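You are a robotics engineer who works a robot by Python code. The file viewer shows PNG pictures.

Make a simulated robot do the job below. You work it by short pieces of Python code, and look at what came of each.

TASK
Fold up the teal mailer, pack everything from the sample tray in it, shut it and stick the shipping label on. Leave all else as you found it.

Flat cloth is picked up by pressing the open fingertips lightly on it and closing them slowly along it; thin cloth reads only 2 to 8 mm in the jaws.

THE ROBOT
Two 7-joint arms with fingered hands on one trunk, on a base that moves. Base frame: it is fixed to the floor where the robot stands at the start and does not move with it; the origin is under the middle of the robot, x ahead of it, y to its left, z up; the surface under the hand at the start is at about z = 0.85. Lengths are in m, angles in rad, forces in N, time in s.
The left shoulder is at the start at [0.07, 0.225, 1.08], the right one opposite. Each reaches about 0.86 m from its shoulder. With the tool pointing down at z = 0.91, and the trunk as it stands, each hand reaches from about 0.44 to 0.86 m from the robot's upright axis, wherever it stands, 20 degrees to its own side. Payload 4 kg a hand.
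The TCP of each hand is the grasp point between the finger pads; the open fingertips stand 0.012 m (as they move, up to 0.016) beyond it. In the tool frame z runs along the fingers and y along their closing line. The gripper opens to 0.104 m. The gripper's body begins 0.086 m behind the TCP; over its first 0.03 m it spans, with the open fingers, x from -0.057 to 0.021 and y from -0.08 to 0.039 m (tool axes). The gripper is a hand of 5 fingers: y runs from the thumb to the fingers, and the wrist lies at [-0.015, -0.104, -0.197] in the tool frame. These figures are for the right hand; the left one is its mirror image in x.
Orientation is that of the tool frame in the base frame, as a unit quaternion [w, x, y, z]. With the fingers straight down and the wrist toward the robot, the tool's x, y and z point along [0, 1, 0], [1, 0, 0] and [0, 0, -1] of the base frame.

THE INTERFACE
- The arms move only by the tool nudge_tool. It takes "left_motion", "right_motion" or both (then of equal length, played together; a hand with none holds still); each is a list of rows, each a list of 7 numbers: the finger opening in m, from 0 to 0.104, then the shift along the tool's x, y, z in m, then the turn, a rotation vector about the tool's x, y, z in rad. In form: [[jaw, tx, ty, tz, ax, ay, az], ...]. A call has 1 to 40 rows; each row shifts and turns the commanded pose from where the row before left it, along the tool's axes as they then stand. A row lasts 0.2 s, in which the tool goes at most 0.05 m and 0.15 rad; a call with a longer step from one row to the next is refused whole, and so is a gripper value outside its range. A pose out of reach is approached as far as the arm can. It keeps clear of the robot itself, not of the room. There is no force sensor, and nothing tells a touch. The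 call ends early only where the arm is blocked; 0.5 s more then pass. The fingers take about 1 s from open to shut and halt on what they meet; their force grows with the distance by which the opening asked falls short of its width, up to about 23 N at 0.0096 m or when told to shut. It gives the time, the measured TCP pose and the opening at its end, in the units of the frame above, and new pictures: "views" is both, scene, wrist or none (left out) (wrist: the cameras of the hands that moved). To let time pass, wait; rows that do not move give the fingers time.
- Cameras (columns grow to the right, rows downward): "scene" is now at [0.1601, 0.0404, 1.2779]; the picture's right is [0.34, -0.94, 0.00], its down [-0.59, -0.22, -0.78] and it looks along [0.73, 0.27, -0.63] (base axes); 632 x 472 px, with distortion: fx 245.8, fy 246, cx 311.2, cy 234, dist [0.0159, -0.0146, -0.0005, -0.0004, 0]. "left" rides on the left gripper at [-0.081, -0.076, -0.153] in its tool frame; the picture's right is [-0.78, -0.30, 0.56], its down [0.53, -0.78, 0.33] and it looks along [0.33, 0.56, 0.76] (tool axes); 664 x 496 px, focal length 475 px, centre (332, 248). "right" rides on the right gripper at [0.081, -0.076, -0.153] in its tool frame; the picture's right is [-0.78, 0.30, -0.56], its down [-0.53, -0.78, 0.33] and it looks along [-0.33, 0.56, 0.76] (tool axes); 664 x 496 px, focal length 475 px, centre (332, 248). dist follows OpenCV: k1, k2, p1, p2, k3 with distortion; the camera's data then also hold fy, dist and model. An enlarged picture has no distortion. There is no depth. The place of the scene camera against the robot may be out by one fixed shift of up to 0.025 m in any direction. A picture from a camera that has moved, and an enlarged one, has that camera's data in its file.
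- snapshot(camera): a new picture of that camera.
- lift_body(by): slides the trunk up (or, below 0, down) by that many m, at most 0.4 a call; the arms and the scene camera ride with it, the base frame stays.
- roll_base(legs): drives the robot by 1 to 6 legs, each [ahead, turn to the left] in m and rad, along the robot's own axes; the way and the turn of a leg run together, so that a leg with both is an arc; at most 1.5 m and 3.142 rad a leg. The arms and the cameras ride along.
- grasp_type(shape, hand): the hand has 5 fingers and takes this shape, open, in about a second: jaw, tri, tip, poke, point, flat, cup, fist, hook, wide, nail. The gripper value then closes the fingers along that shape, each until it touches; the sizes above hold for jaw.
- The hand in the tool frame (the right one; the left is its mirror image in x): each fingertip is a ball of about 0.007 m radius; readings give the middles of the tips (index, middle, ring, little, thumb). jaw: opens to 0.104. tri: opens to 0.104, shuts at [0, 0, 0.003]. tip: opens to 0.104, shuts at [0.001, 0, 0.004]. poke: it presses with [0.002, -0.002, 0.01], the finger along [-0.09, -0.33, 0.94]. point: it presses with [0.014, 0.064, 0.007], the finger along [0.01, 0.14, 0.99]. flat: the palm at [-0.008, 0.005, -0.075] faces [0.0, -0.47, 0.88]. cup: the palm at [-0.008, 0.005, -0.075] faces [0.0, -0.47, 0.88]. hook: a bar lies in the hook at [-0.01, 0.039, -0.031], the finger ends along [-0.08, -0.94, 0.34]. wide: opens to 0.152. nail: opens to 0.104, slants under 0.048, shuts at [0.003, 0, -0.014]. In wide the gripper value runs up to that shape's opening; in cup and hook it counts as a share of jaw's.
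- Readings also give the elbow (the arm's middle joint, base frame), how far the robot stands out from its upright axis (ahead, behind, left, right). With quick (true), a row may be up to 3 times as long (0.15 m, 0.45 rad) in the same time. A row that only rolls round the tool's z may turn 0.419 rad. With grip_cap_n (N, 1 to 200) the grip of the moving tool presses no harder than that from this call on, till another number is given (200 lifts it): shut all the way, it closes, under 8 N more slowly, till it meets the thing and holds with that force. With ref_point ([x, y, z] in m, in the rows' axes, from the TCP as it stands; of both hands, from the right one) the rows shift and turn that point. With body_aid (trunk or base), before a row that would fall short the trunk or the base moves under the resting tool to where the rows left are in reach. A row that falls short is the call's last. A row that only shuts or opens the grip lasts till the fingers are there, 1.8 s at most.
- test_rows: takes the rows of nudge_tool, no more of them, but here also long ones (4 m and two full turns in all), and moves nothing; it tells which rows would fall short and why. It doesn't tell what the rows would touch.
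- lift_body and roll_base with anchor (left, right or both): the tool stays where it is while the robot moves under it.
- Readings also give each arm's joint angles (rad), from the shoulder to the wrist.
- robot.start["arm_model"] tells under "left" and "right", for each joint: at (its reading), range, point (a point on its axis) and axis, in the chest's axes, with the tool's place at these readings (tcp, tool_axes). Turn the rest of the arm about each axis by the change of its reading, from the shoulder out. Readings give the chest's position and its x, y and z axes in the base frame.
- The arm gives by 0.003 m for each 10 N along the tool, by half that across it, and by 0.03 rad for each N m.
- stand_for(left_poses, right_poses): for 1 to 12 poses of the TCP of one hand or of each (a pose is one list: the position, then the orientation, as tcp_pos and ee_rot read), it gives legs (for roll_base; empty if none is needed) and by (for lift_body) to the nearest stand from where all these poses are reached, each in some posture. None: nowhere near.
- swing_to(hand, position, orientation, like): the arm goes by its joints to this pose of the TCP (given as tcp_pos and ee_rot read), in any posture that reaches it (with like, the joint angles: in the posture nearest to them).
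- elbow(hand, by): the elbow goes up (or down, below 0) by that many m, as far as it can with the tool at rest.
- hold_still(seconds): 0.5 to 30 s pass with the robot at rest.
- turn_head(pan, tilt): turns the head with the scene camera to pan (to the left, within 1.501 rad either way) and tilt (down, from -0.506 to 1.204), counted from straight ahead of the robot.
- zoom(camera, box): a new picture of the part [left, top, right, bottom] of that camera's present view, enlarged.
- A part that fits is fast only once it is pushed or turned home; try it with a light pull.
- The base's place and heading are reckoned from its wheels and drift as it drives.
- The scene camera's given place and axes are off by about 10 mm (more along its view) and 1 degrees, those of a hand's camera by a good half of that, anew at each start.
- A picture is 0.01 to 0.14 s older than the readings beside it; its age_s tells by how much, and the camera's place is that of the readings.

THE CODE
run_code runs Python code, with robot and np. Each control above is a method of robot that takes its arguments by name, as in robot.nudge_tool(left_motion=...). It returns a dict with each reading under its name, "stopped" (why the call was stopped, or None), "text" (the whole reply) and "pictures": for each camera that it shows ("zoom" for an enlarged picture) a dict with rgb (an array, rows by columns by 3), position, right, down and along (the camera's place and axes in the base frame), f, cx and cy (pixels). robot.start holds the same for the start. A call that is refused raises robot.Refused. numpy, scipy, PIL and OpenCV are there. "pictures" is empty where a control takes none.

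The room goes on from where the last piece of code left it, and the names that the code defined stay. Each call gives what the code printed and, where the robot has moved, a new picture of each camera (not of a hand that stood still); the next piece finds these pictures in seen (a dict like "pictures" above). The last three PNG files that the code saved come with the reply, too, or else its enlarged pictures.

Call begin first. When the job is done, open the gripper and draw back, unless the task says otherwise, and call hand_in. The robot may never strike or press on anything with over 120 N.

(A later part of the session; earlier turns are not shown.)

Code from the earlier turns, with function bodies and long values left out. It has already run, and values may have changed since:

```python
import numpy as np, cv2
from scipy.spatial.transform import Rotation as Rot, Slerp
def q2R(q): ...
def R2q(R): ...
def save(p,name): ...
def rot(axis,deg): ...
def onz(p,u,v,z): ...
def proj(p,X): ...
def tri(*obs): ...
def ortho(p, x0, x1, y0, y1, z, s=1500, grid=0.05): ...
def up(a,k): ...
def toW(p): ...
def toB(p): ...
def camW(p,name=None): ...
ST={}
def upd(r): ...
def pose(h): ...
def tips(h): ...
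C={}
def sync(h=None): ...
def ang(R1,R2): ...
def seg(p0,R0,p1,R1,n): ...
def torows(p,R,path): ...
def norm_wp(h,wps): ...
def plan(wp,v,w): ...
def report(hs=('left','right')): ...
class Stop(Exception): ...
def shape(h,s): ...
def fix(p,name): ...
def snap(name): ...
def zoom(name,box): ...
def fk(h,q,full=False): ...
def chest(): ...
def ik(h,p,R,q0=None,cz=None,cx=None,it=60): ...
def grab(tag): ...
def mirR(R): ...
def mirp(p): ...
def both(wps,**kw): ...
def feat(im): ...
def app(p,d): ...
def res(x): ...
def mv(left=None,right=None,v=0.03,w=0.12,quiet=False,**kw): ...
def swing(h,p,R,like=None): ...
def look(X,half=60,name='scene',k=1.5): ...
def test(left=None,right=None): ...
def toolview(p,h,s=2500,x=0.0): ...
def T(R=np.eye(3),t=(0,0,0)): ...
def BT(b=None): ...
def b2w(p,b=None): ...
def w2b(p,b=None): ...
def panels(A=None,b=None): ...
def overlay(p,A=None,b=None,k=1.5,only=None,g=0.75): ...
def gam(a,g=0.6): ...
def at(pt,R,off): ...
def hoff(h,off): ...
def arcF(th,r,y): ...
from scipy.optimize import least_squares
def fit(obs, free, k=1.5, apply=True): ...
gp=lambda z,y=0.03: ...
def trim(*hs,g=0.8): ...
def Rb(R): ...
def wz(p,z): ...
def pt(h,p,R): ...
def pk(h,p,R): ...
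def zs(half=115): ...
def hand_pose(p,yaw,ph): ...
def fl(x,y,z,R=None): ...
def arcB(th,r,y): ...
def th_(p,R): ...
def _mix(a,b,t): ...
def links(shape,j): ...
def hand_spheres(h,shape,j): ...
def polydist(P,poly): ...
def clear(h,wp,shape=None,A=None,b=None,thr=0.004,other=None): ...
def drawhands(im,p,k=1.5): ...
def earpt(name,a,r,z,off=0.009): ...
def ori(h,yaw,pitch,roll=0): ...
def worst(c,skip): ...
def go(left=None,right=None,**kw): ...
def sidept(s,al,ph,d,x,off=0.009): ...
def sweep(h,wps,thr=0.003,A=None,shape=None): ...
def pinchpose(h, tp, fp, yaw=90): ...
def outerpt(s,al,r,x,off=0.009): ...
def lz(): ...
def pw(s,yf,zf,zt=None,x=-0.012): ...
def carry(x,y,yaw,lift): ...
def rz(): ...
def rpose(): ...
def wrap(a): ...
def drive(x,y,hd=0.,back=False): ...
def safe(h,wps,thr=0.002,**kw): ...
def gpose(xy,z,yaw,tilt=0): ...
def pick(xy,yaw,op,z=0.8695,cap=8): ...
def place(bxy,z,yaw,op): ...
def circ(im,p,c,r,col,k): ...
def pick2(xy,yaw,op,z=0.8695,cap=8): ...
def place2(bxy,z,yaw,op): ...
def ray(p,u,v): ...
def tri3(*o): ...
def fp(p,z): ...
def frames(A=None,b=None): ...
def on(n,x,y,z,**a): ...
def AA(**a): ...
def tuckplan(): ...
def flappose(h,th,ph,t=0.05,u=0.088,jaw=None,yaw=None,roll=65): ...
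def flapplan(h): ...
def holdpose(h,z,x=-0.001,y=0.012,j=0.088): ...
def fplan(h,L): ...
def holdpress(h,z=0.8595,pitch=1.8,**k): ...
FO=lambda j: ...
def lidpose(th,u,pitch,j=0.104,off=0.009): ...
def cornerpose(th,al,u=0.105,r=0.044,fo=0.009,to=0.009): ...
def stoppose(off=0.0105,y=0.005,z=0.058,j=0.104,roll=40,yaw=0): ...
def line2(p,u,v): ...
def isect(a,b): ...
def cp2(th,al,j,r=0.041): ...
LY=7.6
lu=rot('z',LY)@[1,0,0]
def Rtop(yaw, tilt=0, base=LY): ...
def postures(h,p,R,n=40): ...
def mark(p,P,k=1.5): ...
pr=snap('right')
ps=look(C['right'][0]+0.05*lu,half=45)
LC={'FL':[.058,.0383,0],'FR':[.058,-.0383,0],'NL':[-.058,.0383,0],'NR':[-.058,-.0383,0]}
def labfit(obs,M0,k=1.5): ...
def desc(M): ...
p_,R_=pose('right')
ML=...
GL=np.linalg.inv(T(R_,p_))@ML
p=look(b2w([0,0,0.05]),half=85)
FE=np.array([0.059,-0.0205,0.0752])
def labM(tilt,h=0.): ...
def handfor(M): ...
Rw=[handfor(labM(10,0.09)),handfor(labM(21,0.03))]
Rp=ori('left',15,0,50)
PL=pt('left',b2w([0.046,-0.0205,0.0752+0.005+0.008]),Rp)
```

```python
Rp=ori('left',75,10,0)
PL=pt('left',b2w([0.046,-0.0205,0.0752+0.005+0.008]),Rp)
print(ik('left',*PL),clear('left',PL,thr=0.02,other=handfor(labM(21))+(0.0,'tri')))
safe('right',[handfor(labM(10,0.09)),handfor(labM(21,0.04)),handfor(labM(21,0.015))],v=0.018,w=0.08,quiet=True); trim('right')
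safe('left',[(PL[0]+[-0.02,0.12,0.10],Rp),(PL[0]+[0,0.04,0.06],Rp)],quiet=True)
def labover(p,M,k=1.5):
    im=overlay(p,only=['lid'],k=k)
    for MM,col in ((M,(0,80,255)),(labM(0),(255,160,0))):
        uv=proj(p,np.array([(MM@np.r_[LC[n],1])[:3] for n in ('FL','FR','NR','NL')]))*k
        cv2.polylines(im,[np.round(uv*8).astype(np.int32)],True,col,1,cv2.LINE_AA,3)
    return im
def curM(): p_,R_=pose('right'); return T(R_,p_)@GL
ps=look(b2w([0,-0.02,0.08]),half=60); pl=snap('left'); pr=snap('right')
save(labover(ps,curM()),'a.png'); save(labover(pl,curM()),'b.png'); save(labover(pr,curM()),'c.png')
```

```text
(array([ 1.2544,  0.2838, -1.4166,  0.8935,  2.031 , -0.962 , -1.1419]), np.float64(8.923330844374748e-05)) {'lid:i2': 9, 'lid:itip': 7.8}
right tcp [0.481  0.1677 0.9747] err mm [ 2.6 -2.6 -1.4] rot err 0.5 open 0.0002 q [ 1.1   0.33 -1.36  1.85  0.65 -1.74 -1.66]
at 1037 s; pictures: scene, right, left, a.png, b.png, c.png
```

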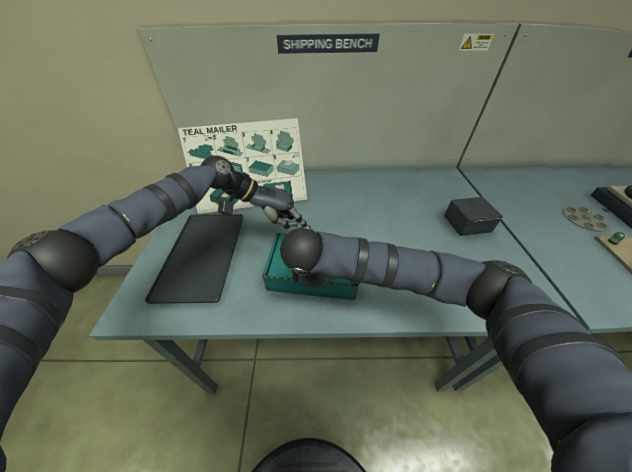

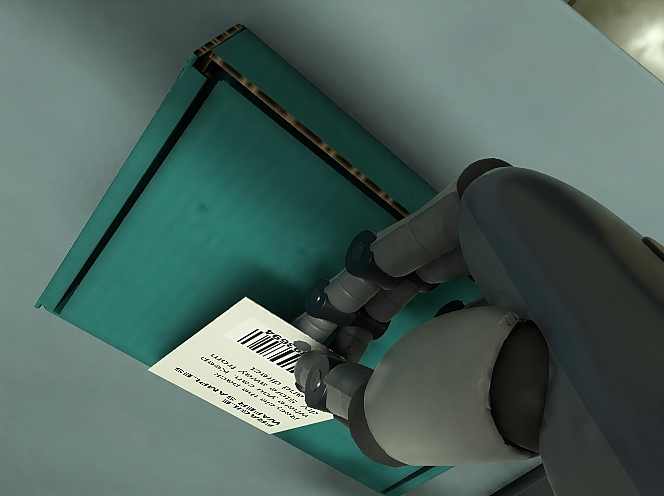

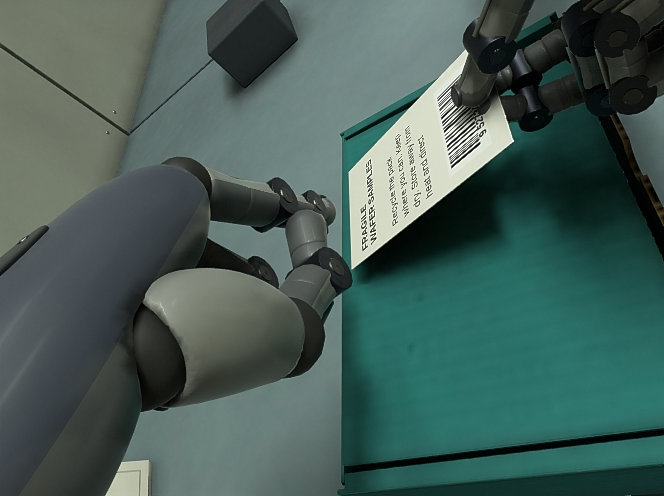

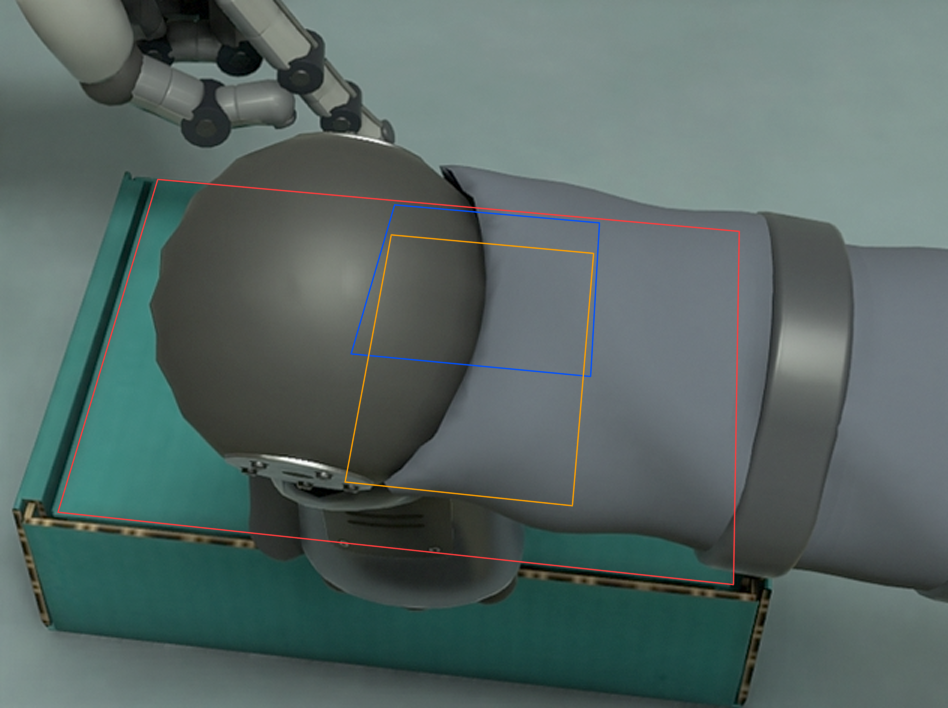

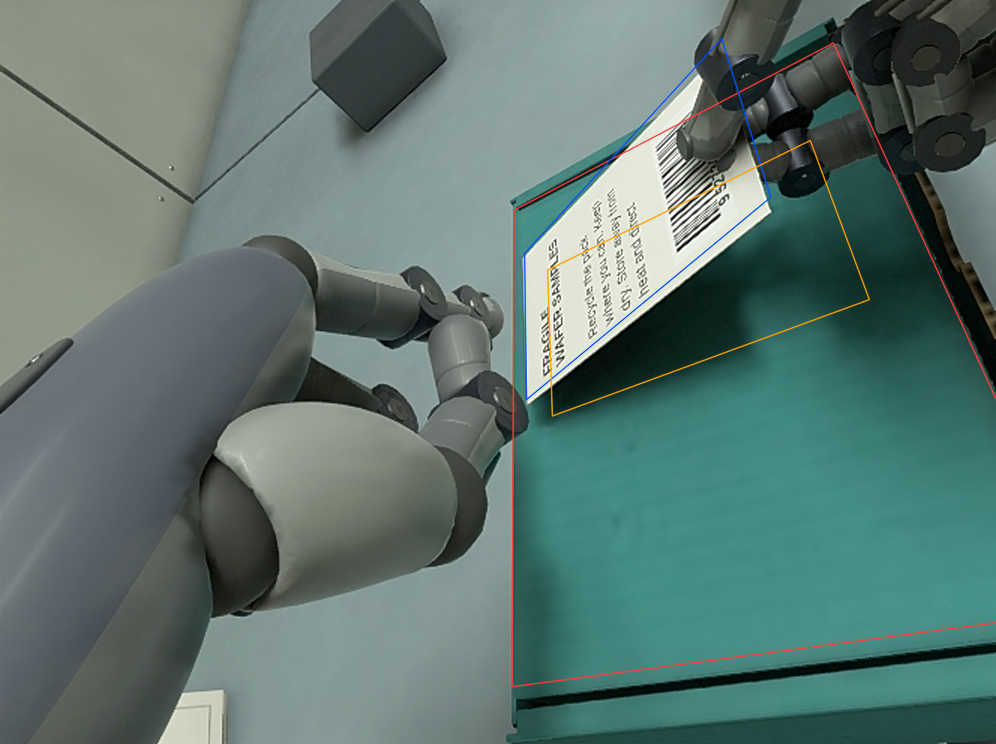

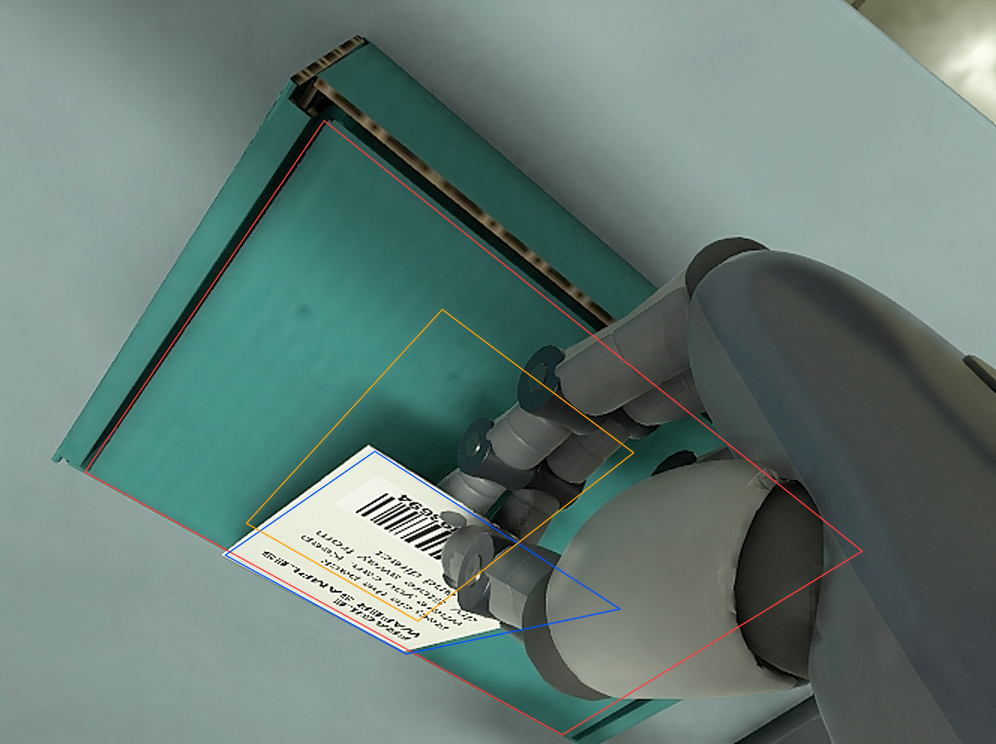

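```python
ML=labfit([(pl,'FL',527,404),(pl,'FR',523,258),(pl,'NL',771,212),(pr,'NR',368,445),(pr,'FR',222,554),(pr,'FL',406,651)],curM())
Mb=np.linalg.inv(BT())@ML; print(desc(Mb),[np.round((Mb@np.r_[LC[n],1])[:3],4) for n in ('FL','FR')])
p_,R_=pose('right'); GL=np.linalg.inv(T(R_,p_))@ML
go(right=[handfor(labM(21,0.008))],v=0.003,quiet=True); trim('right')
go(right=[handfor(labM(21,0.002))],v=0.002)
Mb=np.linalg.inv(BT())@curM(); print(desc(Mb),[np.round((Mb@np.r_[LC[n],1])[:3],4) for n in ('FL','FR')])
pl=look(b2w(FE),half=110,name='left'); pr=snap('right')
save(gam(up(pl['rgb'],1.5),.7),'a.png'); save(labover(pr,curM()),'b.png')
```

```text
res mm [-0.3  0.4 -0.7  0.3 -0.  -0.7  0.6 -0.1  0.3  0.2 -0.7 -0.9]
(array([ 0.0098, -0.0223,  0.1061]), array([ 0.8, 19.9, -0.8])) [array([0.0636, 0.0167, 0.0858]), array([ 0.065 , -0.0598,  0.0868])]
right tcp [0.4766 0.1701 0.9723] err mm [ 0.2 -1.2 -1.3] rot err 0.1 open 0.0002 q [ 1.09  0.32 -1.36  1.84  0.65 -1.74 -1.64]
right tcp [0.4763 0.1722 0.966 ] err mm [-0.1  1.  -1.6] rot err 0.1 open 0.0002 q [ 1.08  0.32 -1.36  1.83  0.64 -1.73 -1.64]
(array([ 0.0046, -0.0195,  0.0963]), array([ 0.1, 21. , -0.1])) [array([0.0587, 0.0188, 0.0755]), array([ 0.0588, -0.0578,  0.0756])]
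at 1040 s; pictures: scene, right, a.png, b.png
```

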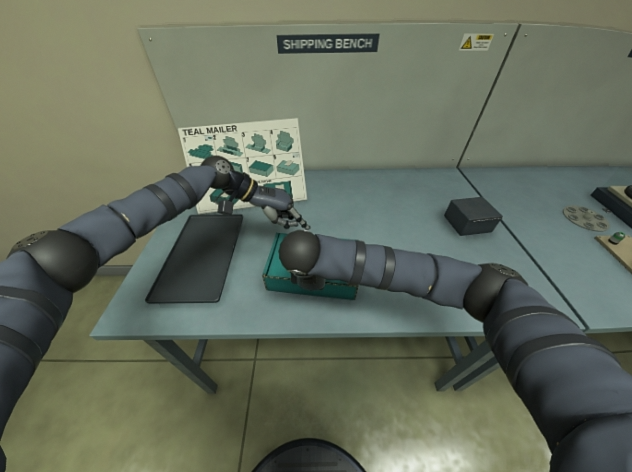

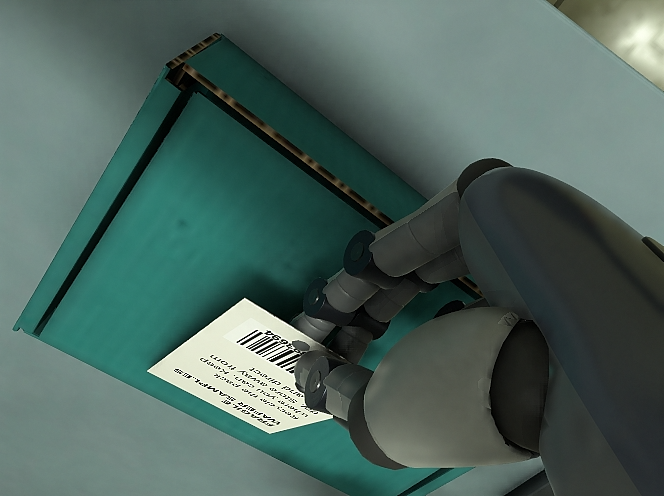

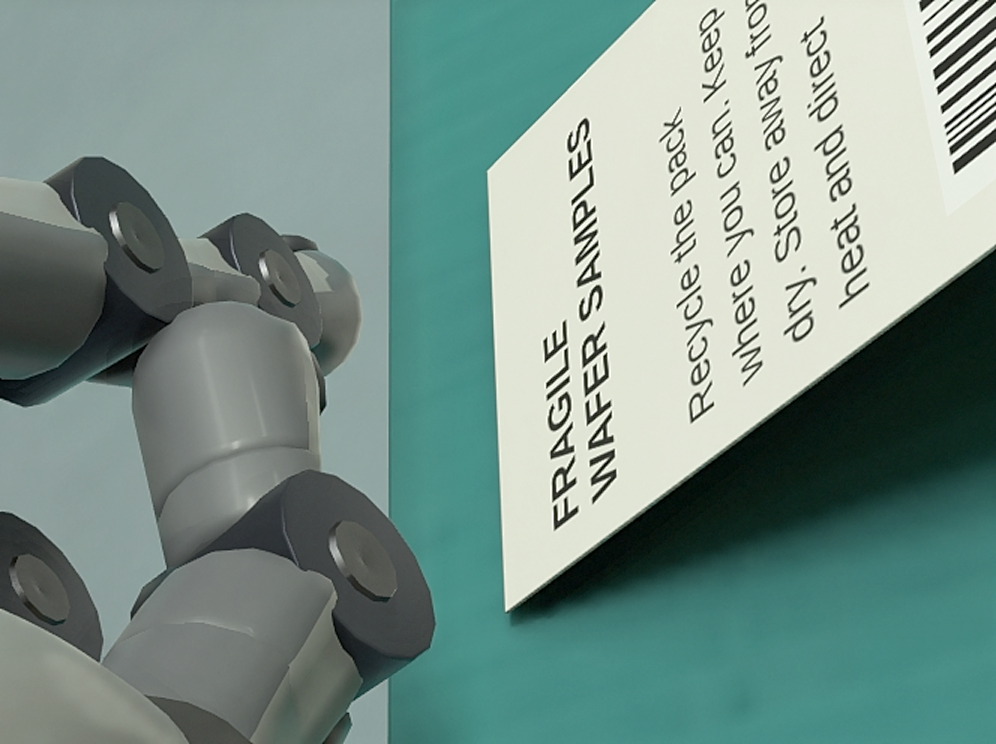

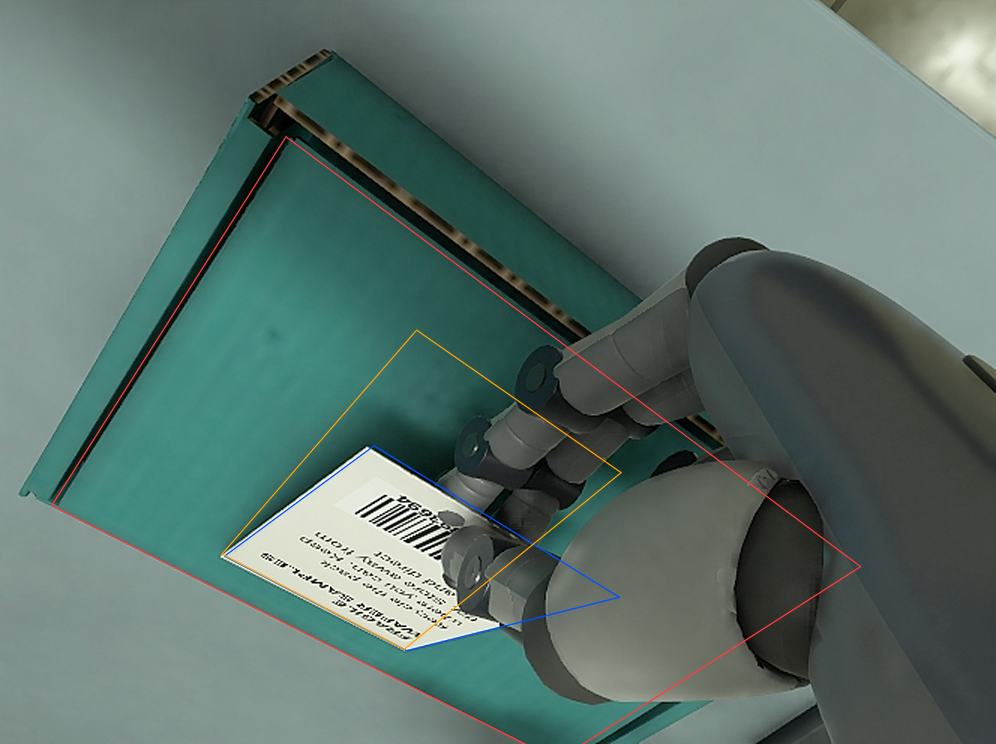

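```python
ML=curM(); fo=np.array(ST['left_fingertips'][0]); print(fo)
def lp(P): return (at(P,Rp,fo),Rp)
Pc=(ML@[0.046,0,0.0078,1])[:3]; print(w2b(Pc))
go(left=[lp(Pc+[0,0,0.012])],v=0.012,quiet=True); trim('left')
go(left=[lp(Pc+[0,0,0.002])],v=0.003); print(w2b(tips('left')[0]),ST['left_fingertips'][0])
a=look(b2w(FE),half=110,name='left')
go(left=[lp(Pc-[0,0,0.0012])],v=0.0015); print(w2b(tips('left')[0]),ST['left_fingertips'][0])
b=look(b2w(FE),half=110,name='left'); pr=snap('right')
save(gam(np.hstack([a['rgb'],b['rgb']]),.7),'a.png'); save(labover(pr,curM()),'b.png')
```

```text
[-0.0132  0.059   0.0026]
[ 0.0504 -0.0195  0.0871]
left tcp [0.5767 0.2194 0.9432] err mm [-0.1 -0.4 -0.2] rot err 0.2 open 0.0000 q [ 1.28  0.28 -1.41  0.88  2.03 -0.98 -1.13]
left tcp [0.5778 0.2195 0.9341] err mm [ 1.  -0.3  0.7] rot err 0.2 open 0.0000 q [ 1.26  0.26 -1.4   0.86  2.03 -0.98 -1.15]
[ 0.0512 -0.0196  0.0897] [-0.0132, 0.059, 0.0026]
left tcp [0.5782 0.2194 0.9294] err mm [ 1.4 -0.4 -0.8] rot err 0.2 open 0.0000 q [ 1.25  0.26 -1.4   0.85  2.03 -0.98 -1.16]
[ 0.0516 -0.0197  0.085 ] [-0.0132, 0.059, 0.0026]
at 1044 s; pictures: scene, left, a.png, b.png
```

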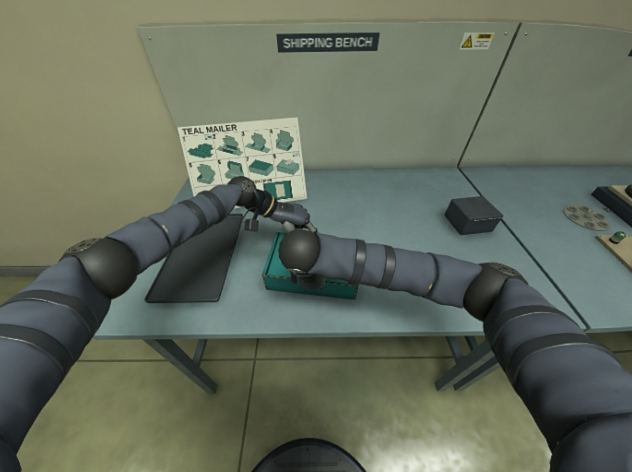

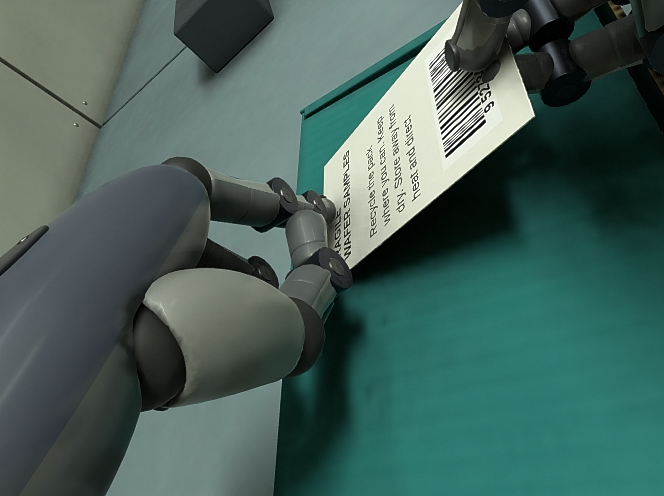

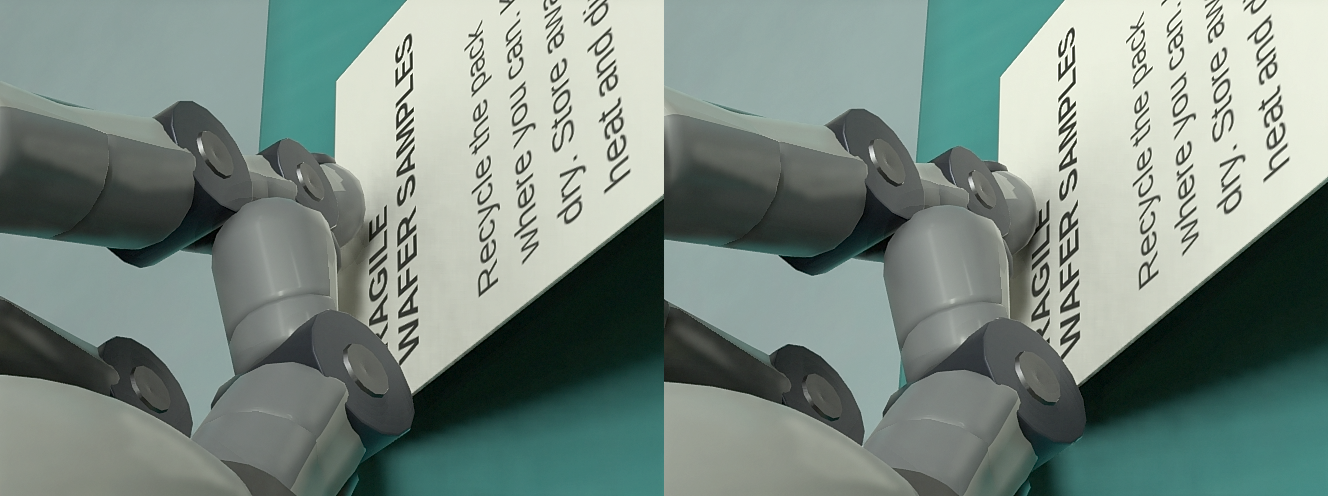

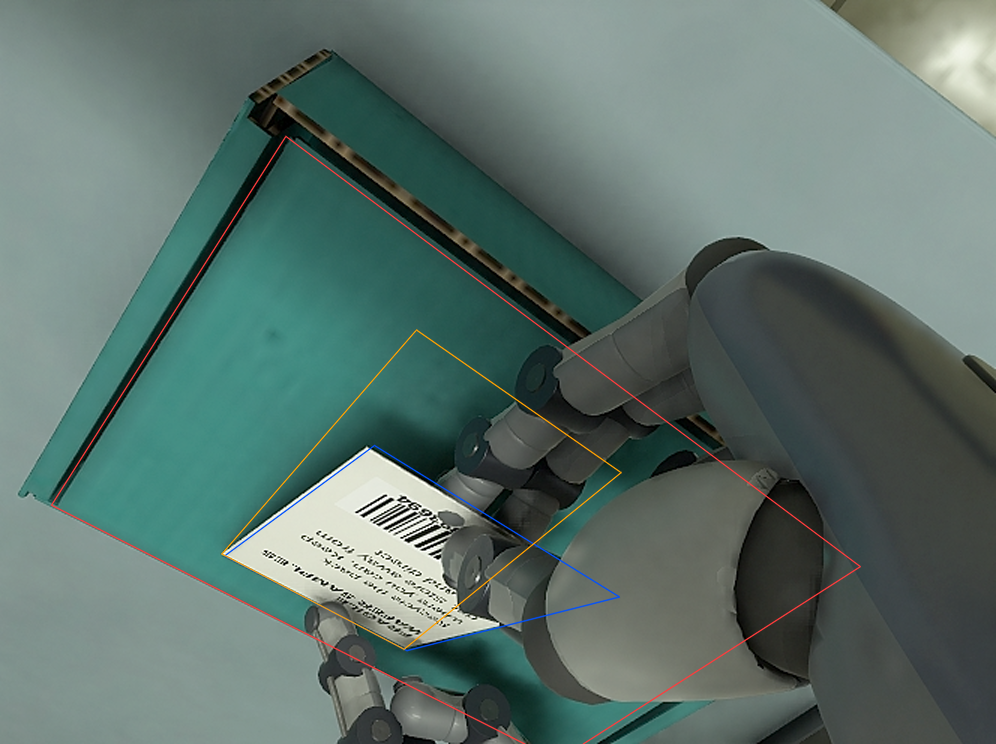

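```python
pl0=C['left'][0].copy(); pr0,Rr0=C['right']; bx=BT()[:3,0]
for d in [(0,0),(-.008,-.003),(-.016,-.008),(-.024,-.012),(-.04,-.012)]:
    print(d,clear('right',(pr0+d[0]*bx+[0,0,d[1]],Rr0,0.01),thr=0.008))
go(left=[(pl0-[0,0,0.001],None),None],v=0.002,quiet=True)
go(left=[(pl0-[0,0,0.002],None),None,None],right=[(None,None,0.010),None,None],v=0.002); print(ST['right_fingertips'],w2b(tips('left')[0]))
pr=snap('right'); pl=snap('left')
save(labover(pl,labM(17)),'a.png'); save(labover(pr,labM(17)),'b.png')
```

```text
(0, 0) {}
(-0.008, -0.003) {}
(-0.016, -0.008) {}
(-0.024, -0.012) {'F:m2': 5.4, 'F:mtip': 6.1}
(-0.04, -0.012) {}
left tcp [0.5763 0.2215 0.9282] err mm [-0.5  1.7 -0. ] rot err 0.1 open 0.0000 q [ 1.25  0.26 -1.4   0.85  2.03 -0.98 -1.17]
right tcp [0.4762 0.1723 0.966 ] err mm [-0.2  1.1 -1.6] rot err 0.1 open 0.0101 q [ 1.08  0.32 -1.36  1.83  0.65 -1.74 -1.64]
[[0.0086, 0.0108, 0.0042], [-0.0087, 0.012, 0.0037], [-0.0248, -0.0063, -0.0617], [-0.0373, -0.0068, -0.0683], [0.0006, -0.0116, 0.0028]] [ 0.0495 -0.0179  0.0839]
at 1046 s; pictures: scene, right, a.png, b.png
```

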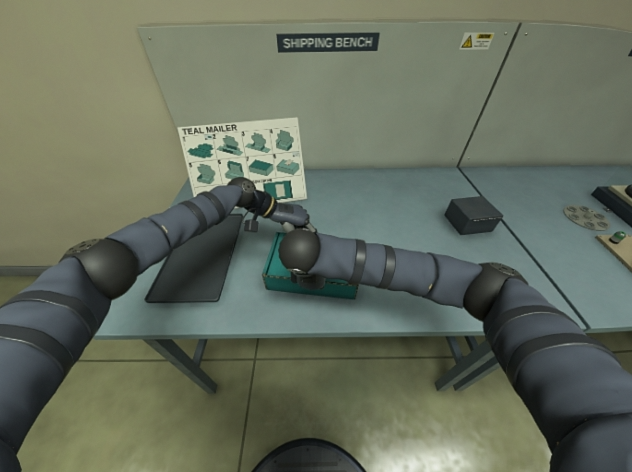

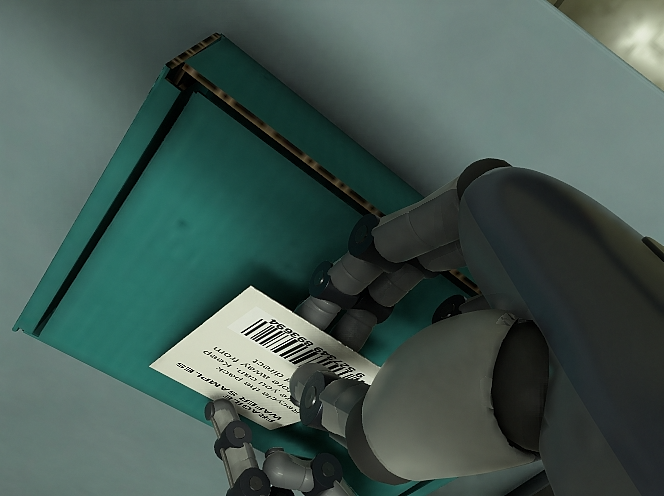

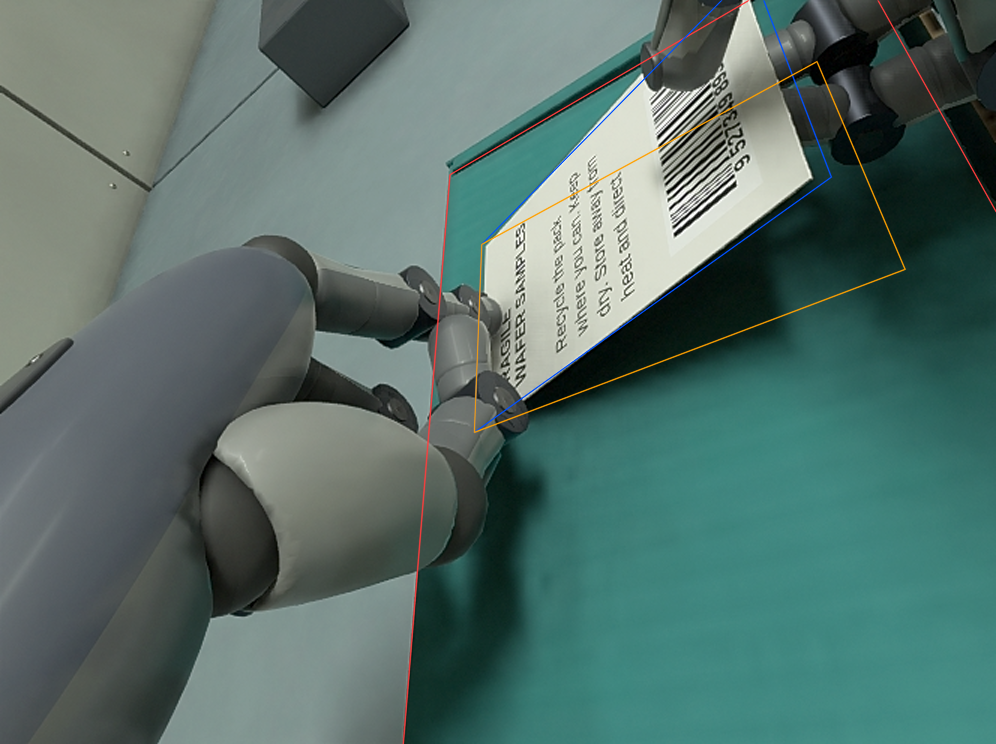

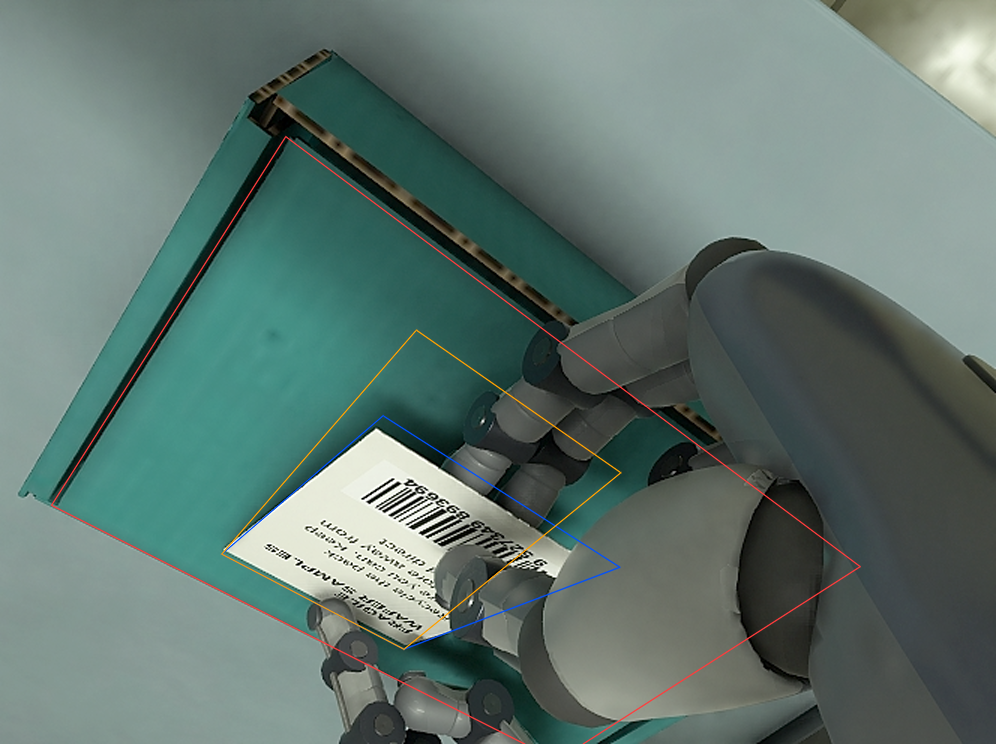

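```python
def rw(a,b): return (pr0+a*bx+[0,0,b],Rr0)
go(left=[(pl0-[0,0,0.003],None),(pl0-[0,0,0.0037],None)],right=[rw(-0.002,-0.005),rw(-0.007,-0.009)],v=0.002,quiet=True); print(w2b(tips('left')[0]))
a=snap('right')
go(left=[(pl0-[0,0,0.0045],None),(pl0-[0,0,0.005],None),None],right=[rw(-0.015,-0.010),rw(-0.025,-0.010),rw(-0.04,-0.004)],v=0.003); print(w2b(tips('left')[0]))
pr=snap('right'); pl=snap('left')
save(labover(pl,labM(0)),'a.png'); save(labover(pr,labM(0)),'b.png')
```

```text
[ 0.0509 -0.0187  0.0831]
left tcp [0.5765 0.2211 0.9251] err mm [-0.3  1.2 -0.1] rot err 0.2 open 0.0000 q [ 1.24  0.26 -1.4   0.85  2.02 -0.97 -1.17]
right tcp [0.4386 0.1785 0.9632] err mm [ 1.8  1.4 -0.4] rot err 0.1 open 0.0115 q [ 1.05  0.31 -1.39  1.94  0.62 -1.81 -1.56]
[ 0.0493 -0.0209  0.0844]
at 1050 s; pictures: scene, right, a.png, b.png
```

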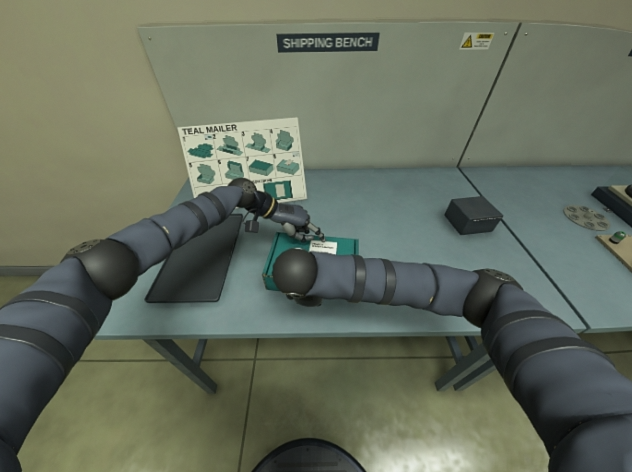

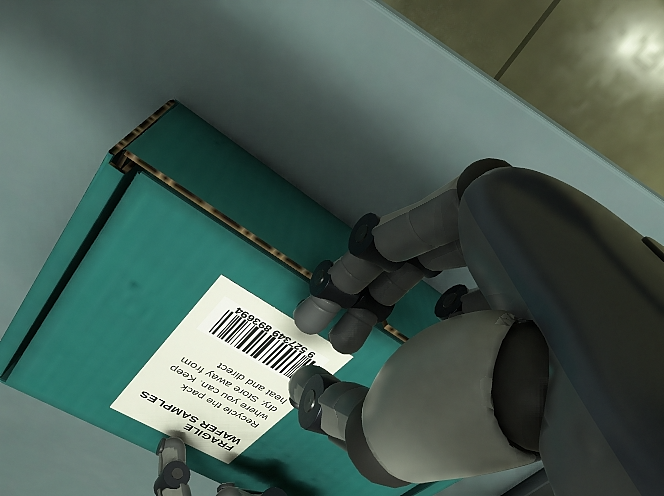

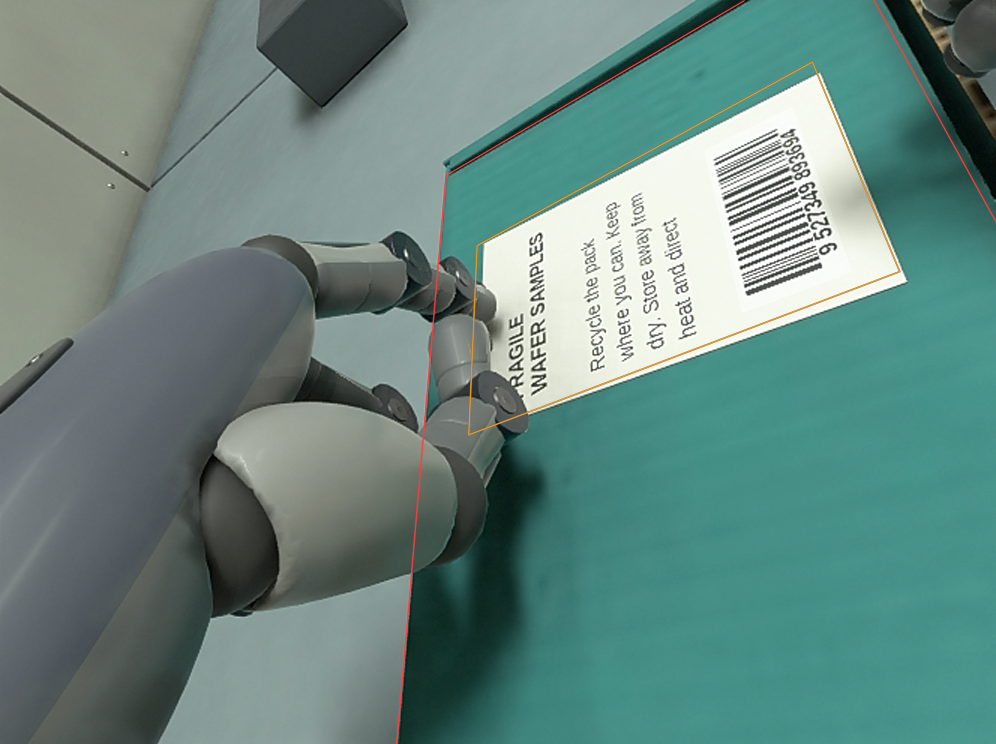

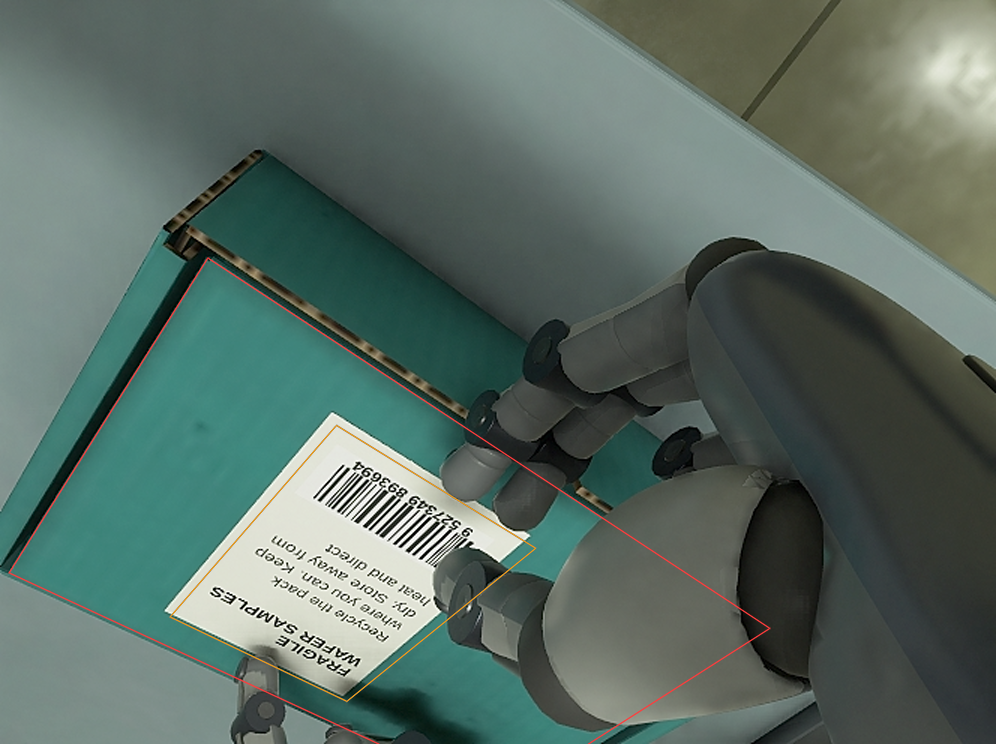

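```python
pc=C['right'][0].copy()
safe('right',[(pc+[0.0,-0.01,0.04],None,0.03),(np.array([0.50,-0.10,1.08]),Rtop(0,10,0))],quiet=True)
pc=C['left'][0].copy()
go(left=[(pc+[0,0,0.008],None)],v=0.002,quiet=True); go(left=[(pc+[-0.03,0.03,0.07],None)],quiet=True)
shape('left','poke'); upd(robot.hold_still(seconds=0.5)); print(ST['left_fingertips'])
ps=look(b2w([0,0,0.07]),half=60); save(labover(ps,labM(0)),'a.png')
Rk=ori('left',45,12,0)
for x,y in [(0,0),(-.045,.026),(-.045,-.026),(.045,.026),(.045,-.026)]:
    w=pk('left',b2w([x,-0.0205+y,0.082]),Rk); print(clear('left',w,thr=0.012),round(ik('left',*w)[1],4))
```

```text
[[-0.0021, -0.0011, 0.0022], [0.0089, -0.0046, -0.0477], [0.0248, -0.0073, -0.0548], [0.0373, -0.0093, -0.0608], [-0.0061, -0.0036, -0.041]]
{'lid:itip': 3.0} 0.0001
{'lid:itip': 4.4} 0.0002
{'lid:itip': 4.4} 0.0001
{'lid:itip': 1.6} 0.0
{'lid:itip': 1.6} 0.0001
at 1058 s; pictures: scene, right, left, a.png
```

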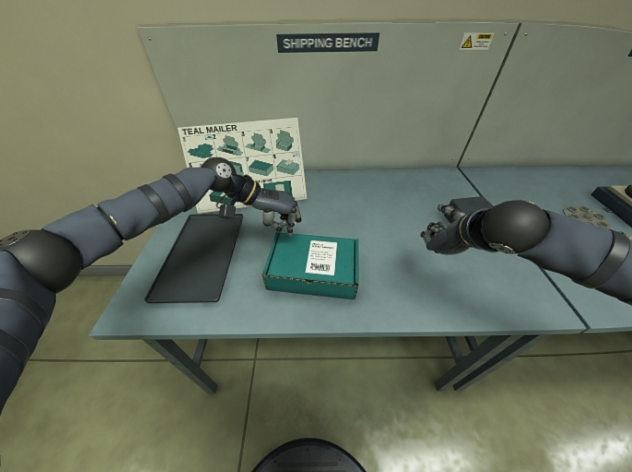

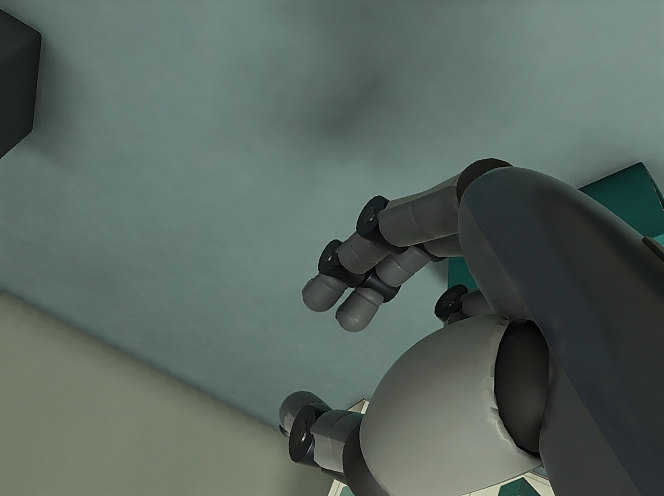

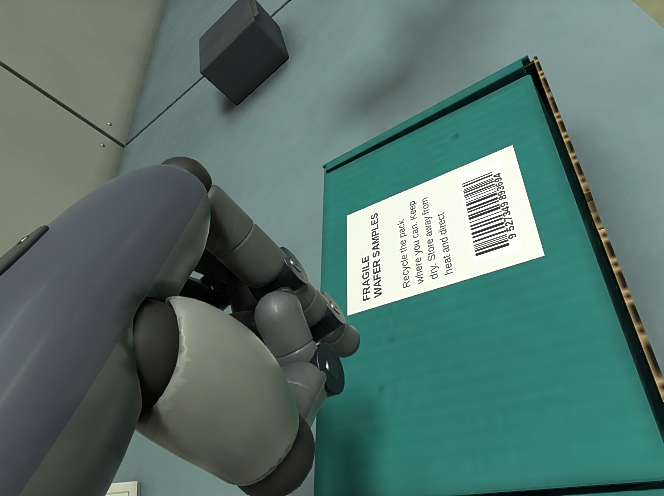

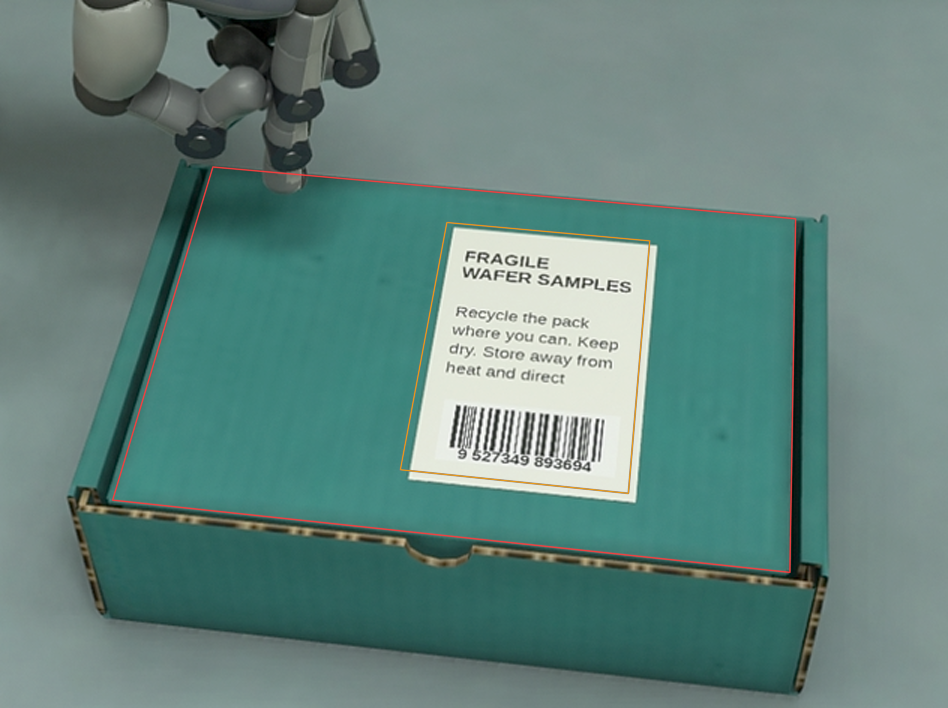

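```python
ko=np.array(ST['left_fingertips'][0])
def kp(x,y,dz): return (at(b2w([x-0.001,-0.0205+y,0.0835-(0.08-x)*0.033+dz]),Rk,ko),Rk)
def press(x,y,d=0.0035,first=False):
    go(left=[kp(x,y,0.012)],v=0.02,quiet=True)
    if first: trim('left')
    go(left=[kp(x,y,0.002),kp(x,y,-d)]+[None]*4,v=0.003,quiet=True)
    p_,R_=pose('left'); print((x,y),'err mm',np.round((p_-C['left'][0])*1000,1),'tip',np.round(w2b(tips('left')[0]),4),np.round(np.array(ST['left_fingertips'][0])-ko,4))
    im=look(b2w([0,0,0.07]),half=60) if first else None
    go(left=[kp(x,y,0.012)],v=0.005,quiet=True); return im
safe('left',[kp(0,0.02,0.05)],quiet=True)
im=press(0,0,first=True); save(gam(im['rgb'],.7),'a.png')
```

```text
left tcp [0.5219 0.1683 0.9474] err mm [0.4 0.8 0.2] rot err 0.1 open 0.0000 q [ 1.4   0.41 -1.74  1.53  1.07 -0.51  0.44]
(0, 0) err mm [-1.1 -0.   2.3] tip [-0.0006 -0.0212  0.0803] [ 0.0007  0.0016 -0.0004]
at 1064 s; pictures: scene, left, a.png
```

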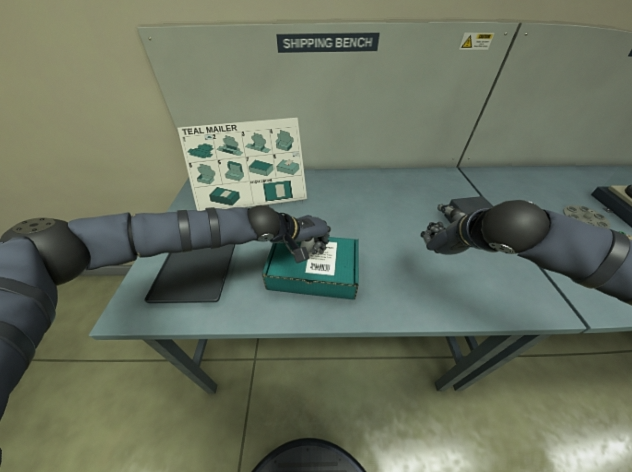

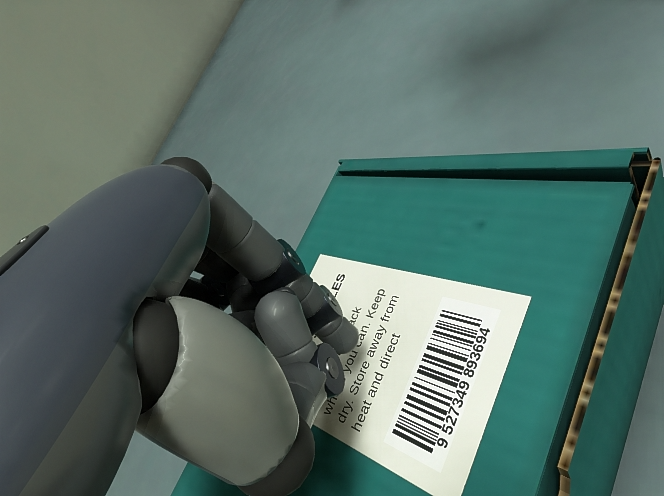

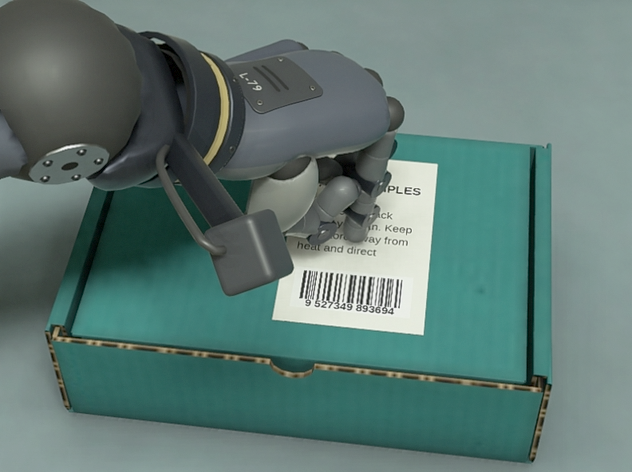

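```python
for x,y in [(0,0),(0.045,0),(0.045,0.026),(0,0.026),(-0.045,0.026),(-0.045,0),(-0.045,-0.026),(0,-0.026),(0.045,-0.026)]:
    press(x,y,d=0.005)
go(left=[kp(0.0,0.07,0.06)],quiet=True)
ps=look(b2w([0,0,0.07]),half=60); save(labover(ps,labM(0)),'a.png'); before=ps
```

```text
(0, 0) err mm [-0.  -0.2  4.1] tip [-0.0004 -0.0221  0.0795] [-0.0006  0.0013  0.0007]
(0.045, 0) err mm [-1.8 -0.1  2.8] tip [ 0.0439 -0.0214  0.0802] [0.0008 0.0015 0.0002]
(0.045, 0.026) err mm [-1.2  1.9  3.8] tip [0.0442 0.0057 0.0808] [0.0001 0.0021 0.0008]
(0, 0.026) err mm [-0.1  0.   3.7] tip [-0.0009  0.0047  0.0792] [-0.0004  0.0006  0.0005]
(-0.045, 0.026) err mm [-1.3  1.9  2.7] tip [-0.0486  0.0074  0.0768] [-0.0006 -0.0009  0.0001]
(-0.045, 0) err mm [-2.3  0.4  4.7] tip [-0.0479 -0.0221  0.0783] [-0.0009  0.0013  0.0011]
(-0.045, -0.026) err mm [-1.1  1.3  3.7] tip [-0.0454 -0.0472  0.0774] [0.     0.0024 0.0012]
(0, -0.026) err mm [ 0.2 -0.9  4.1] tip [ 0.0003 -0.0477  0.0793] [0.0004 0.0008 0.0008]
(0.045, -0.026) err mm [0.9 0.6 3.2] tip [ 0.0465 -0.0477  0.0803] [-0.0002  0.0025  0.0007]
at 1106 s; pictures: scene, left, a.png
```

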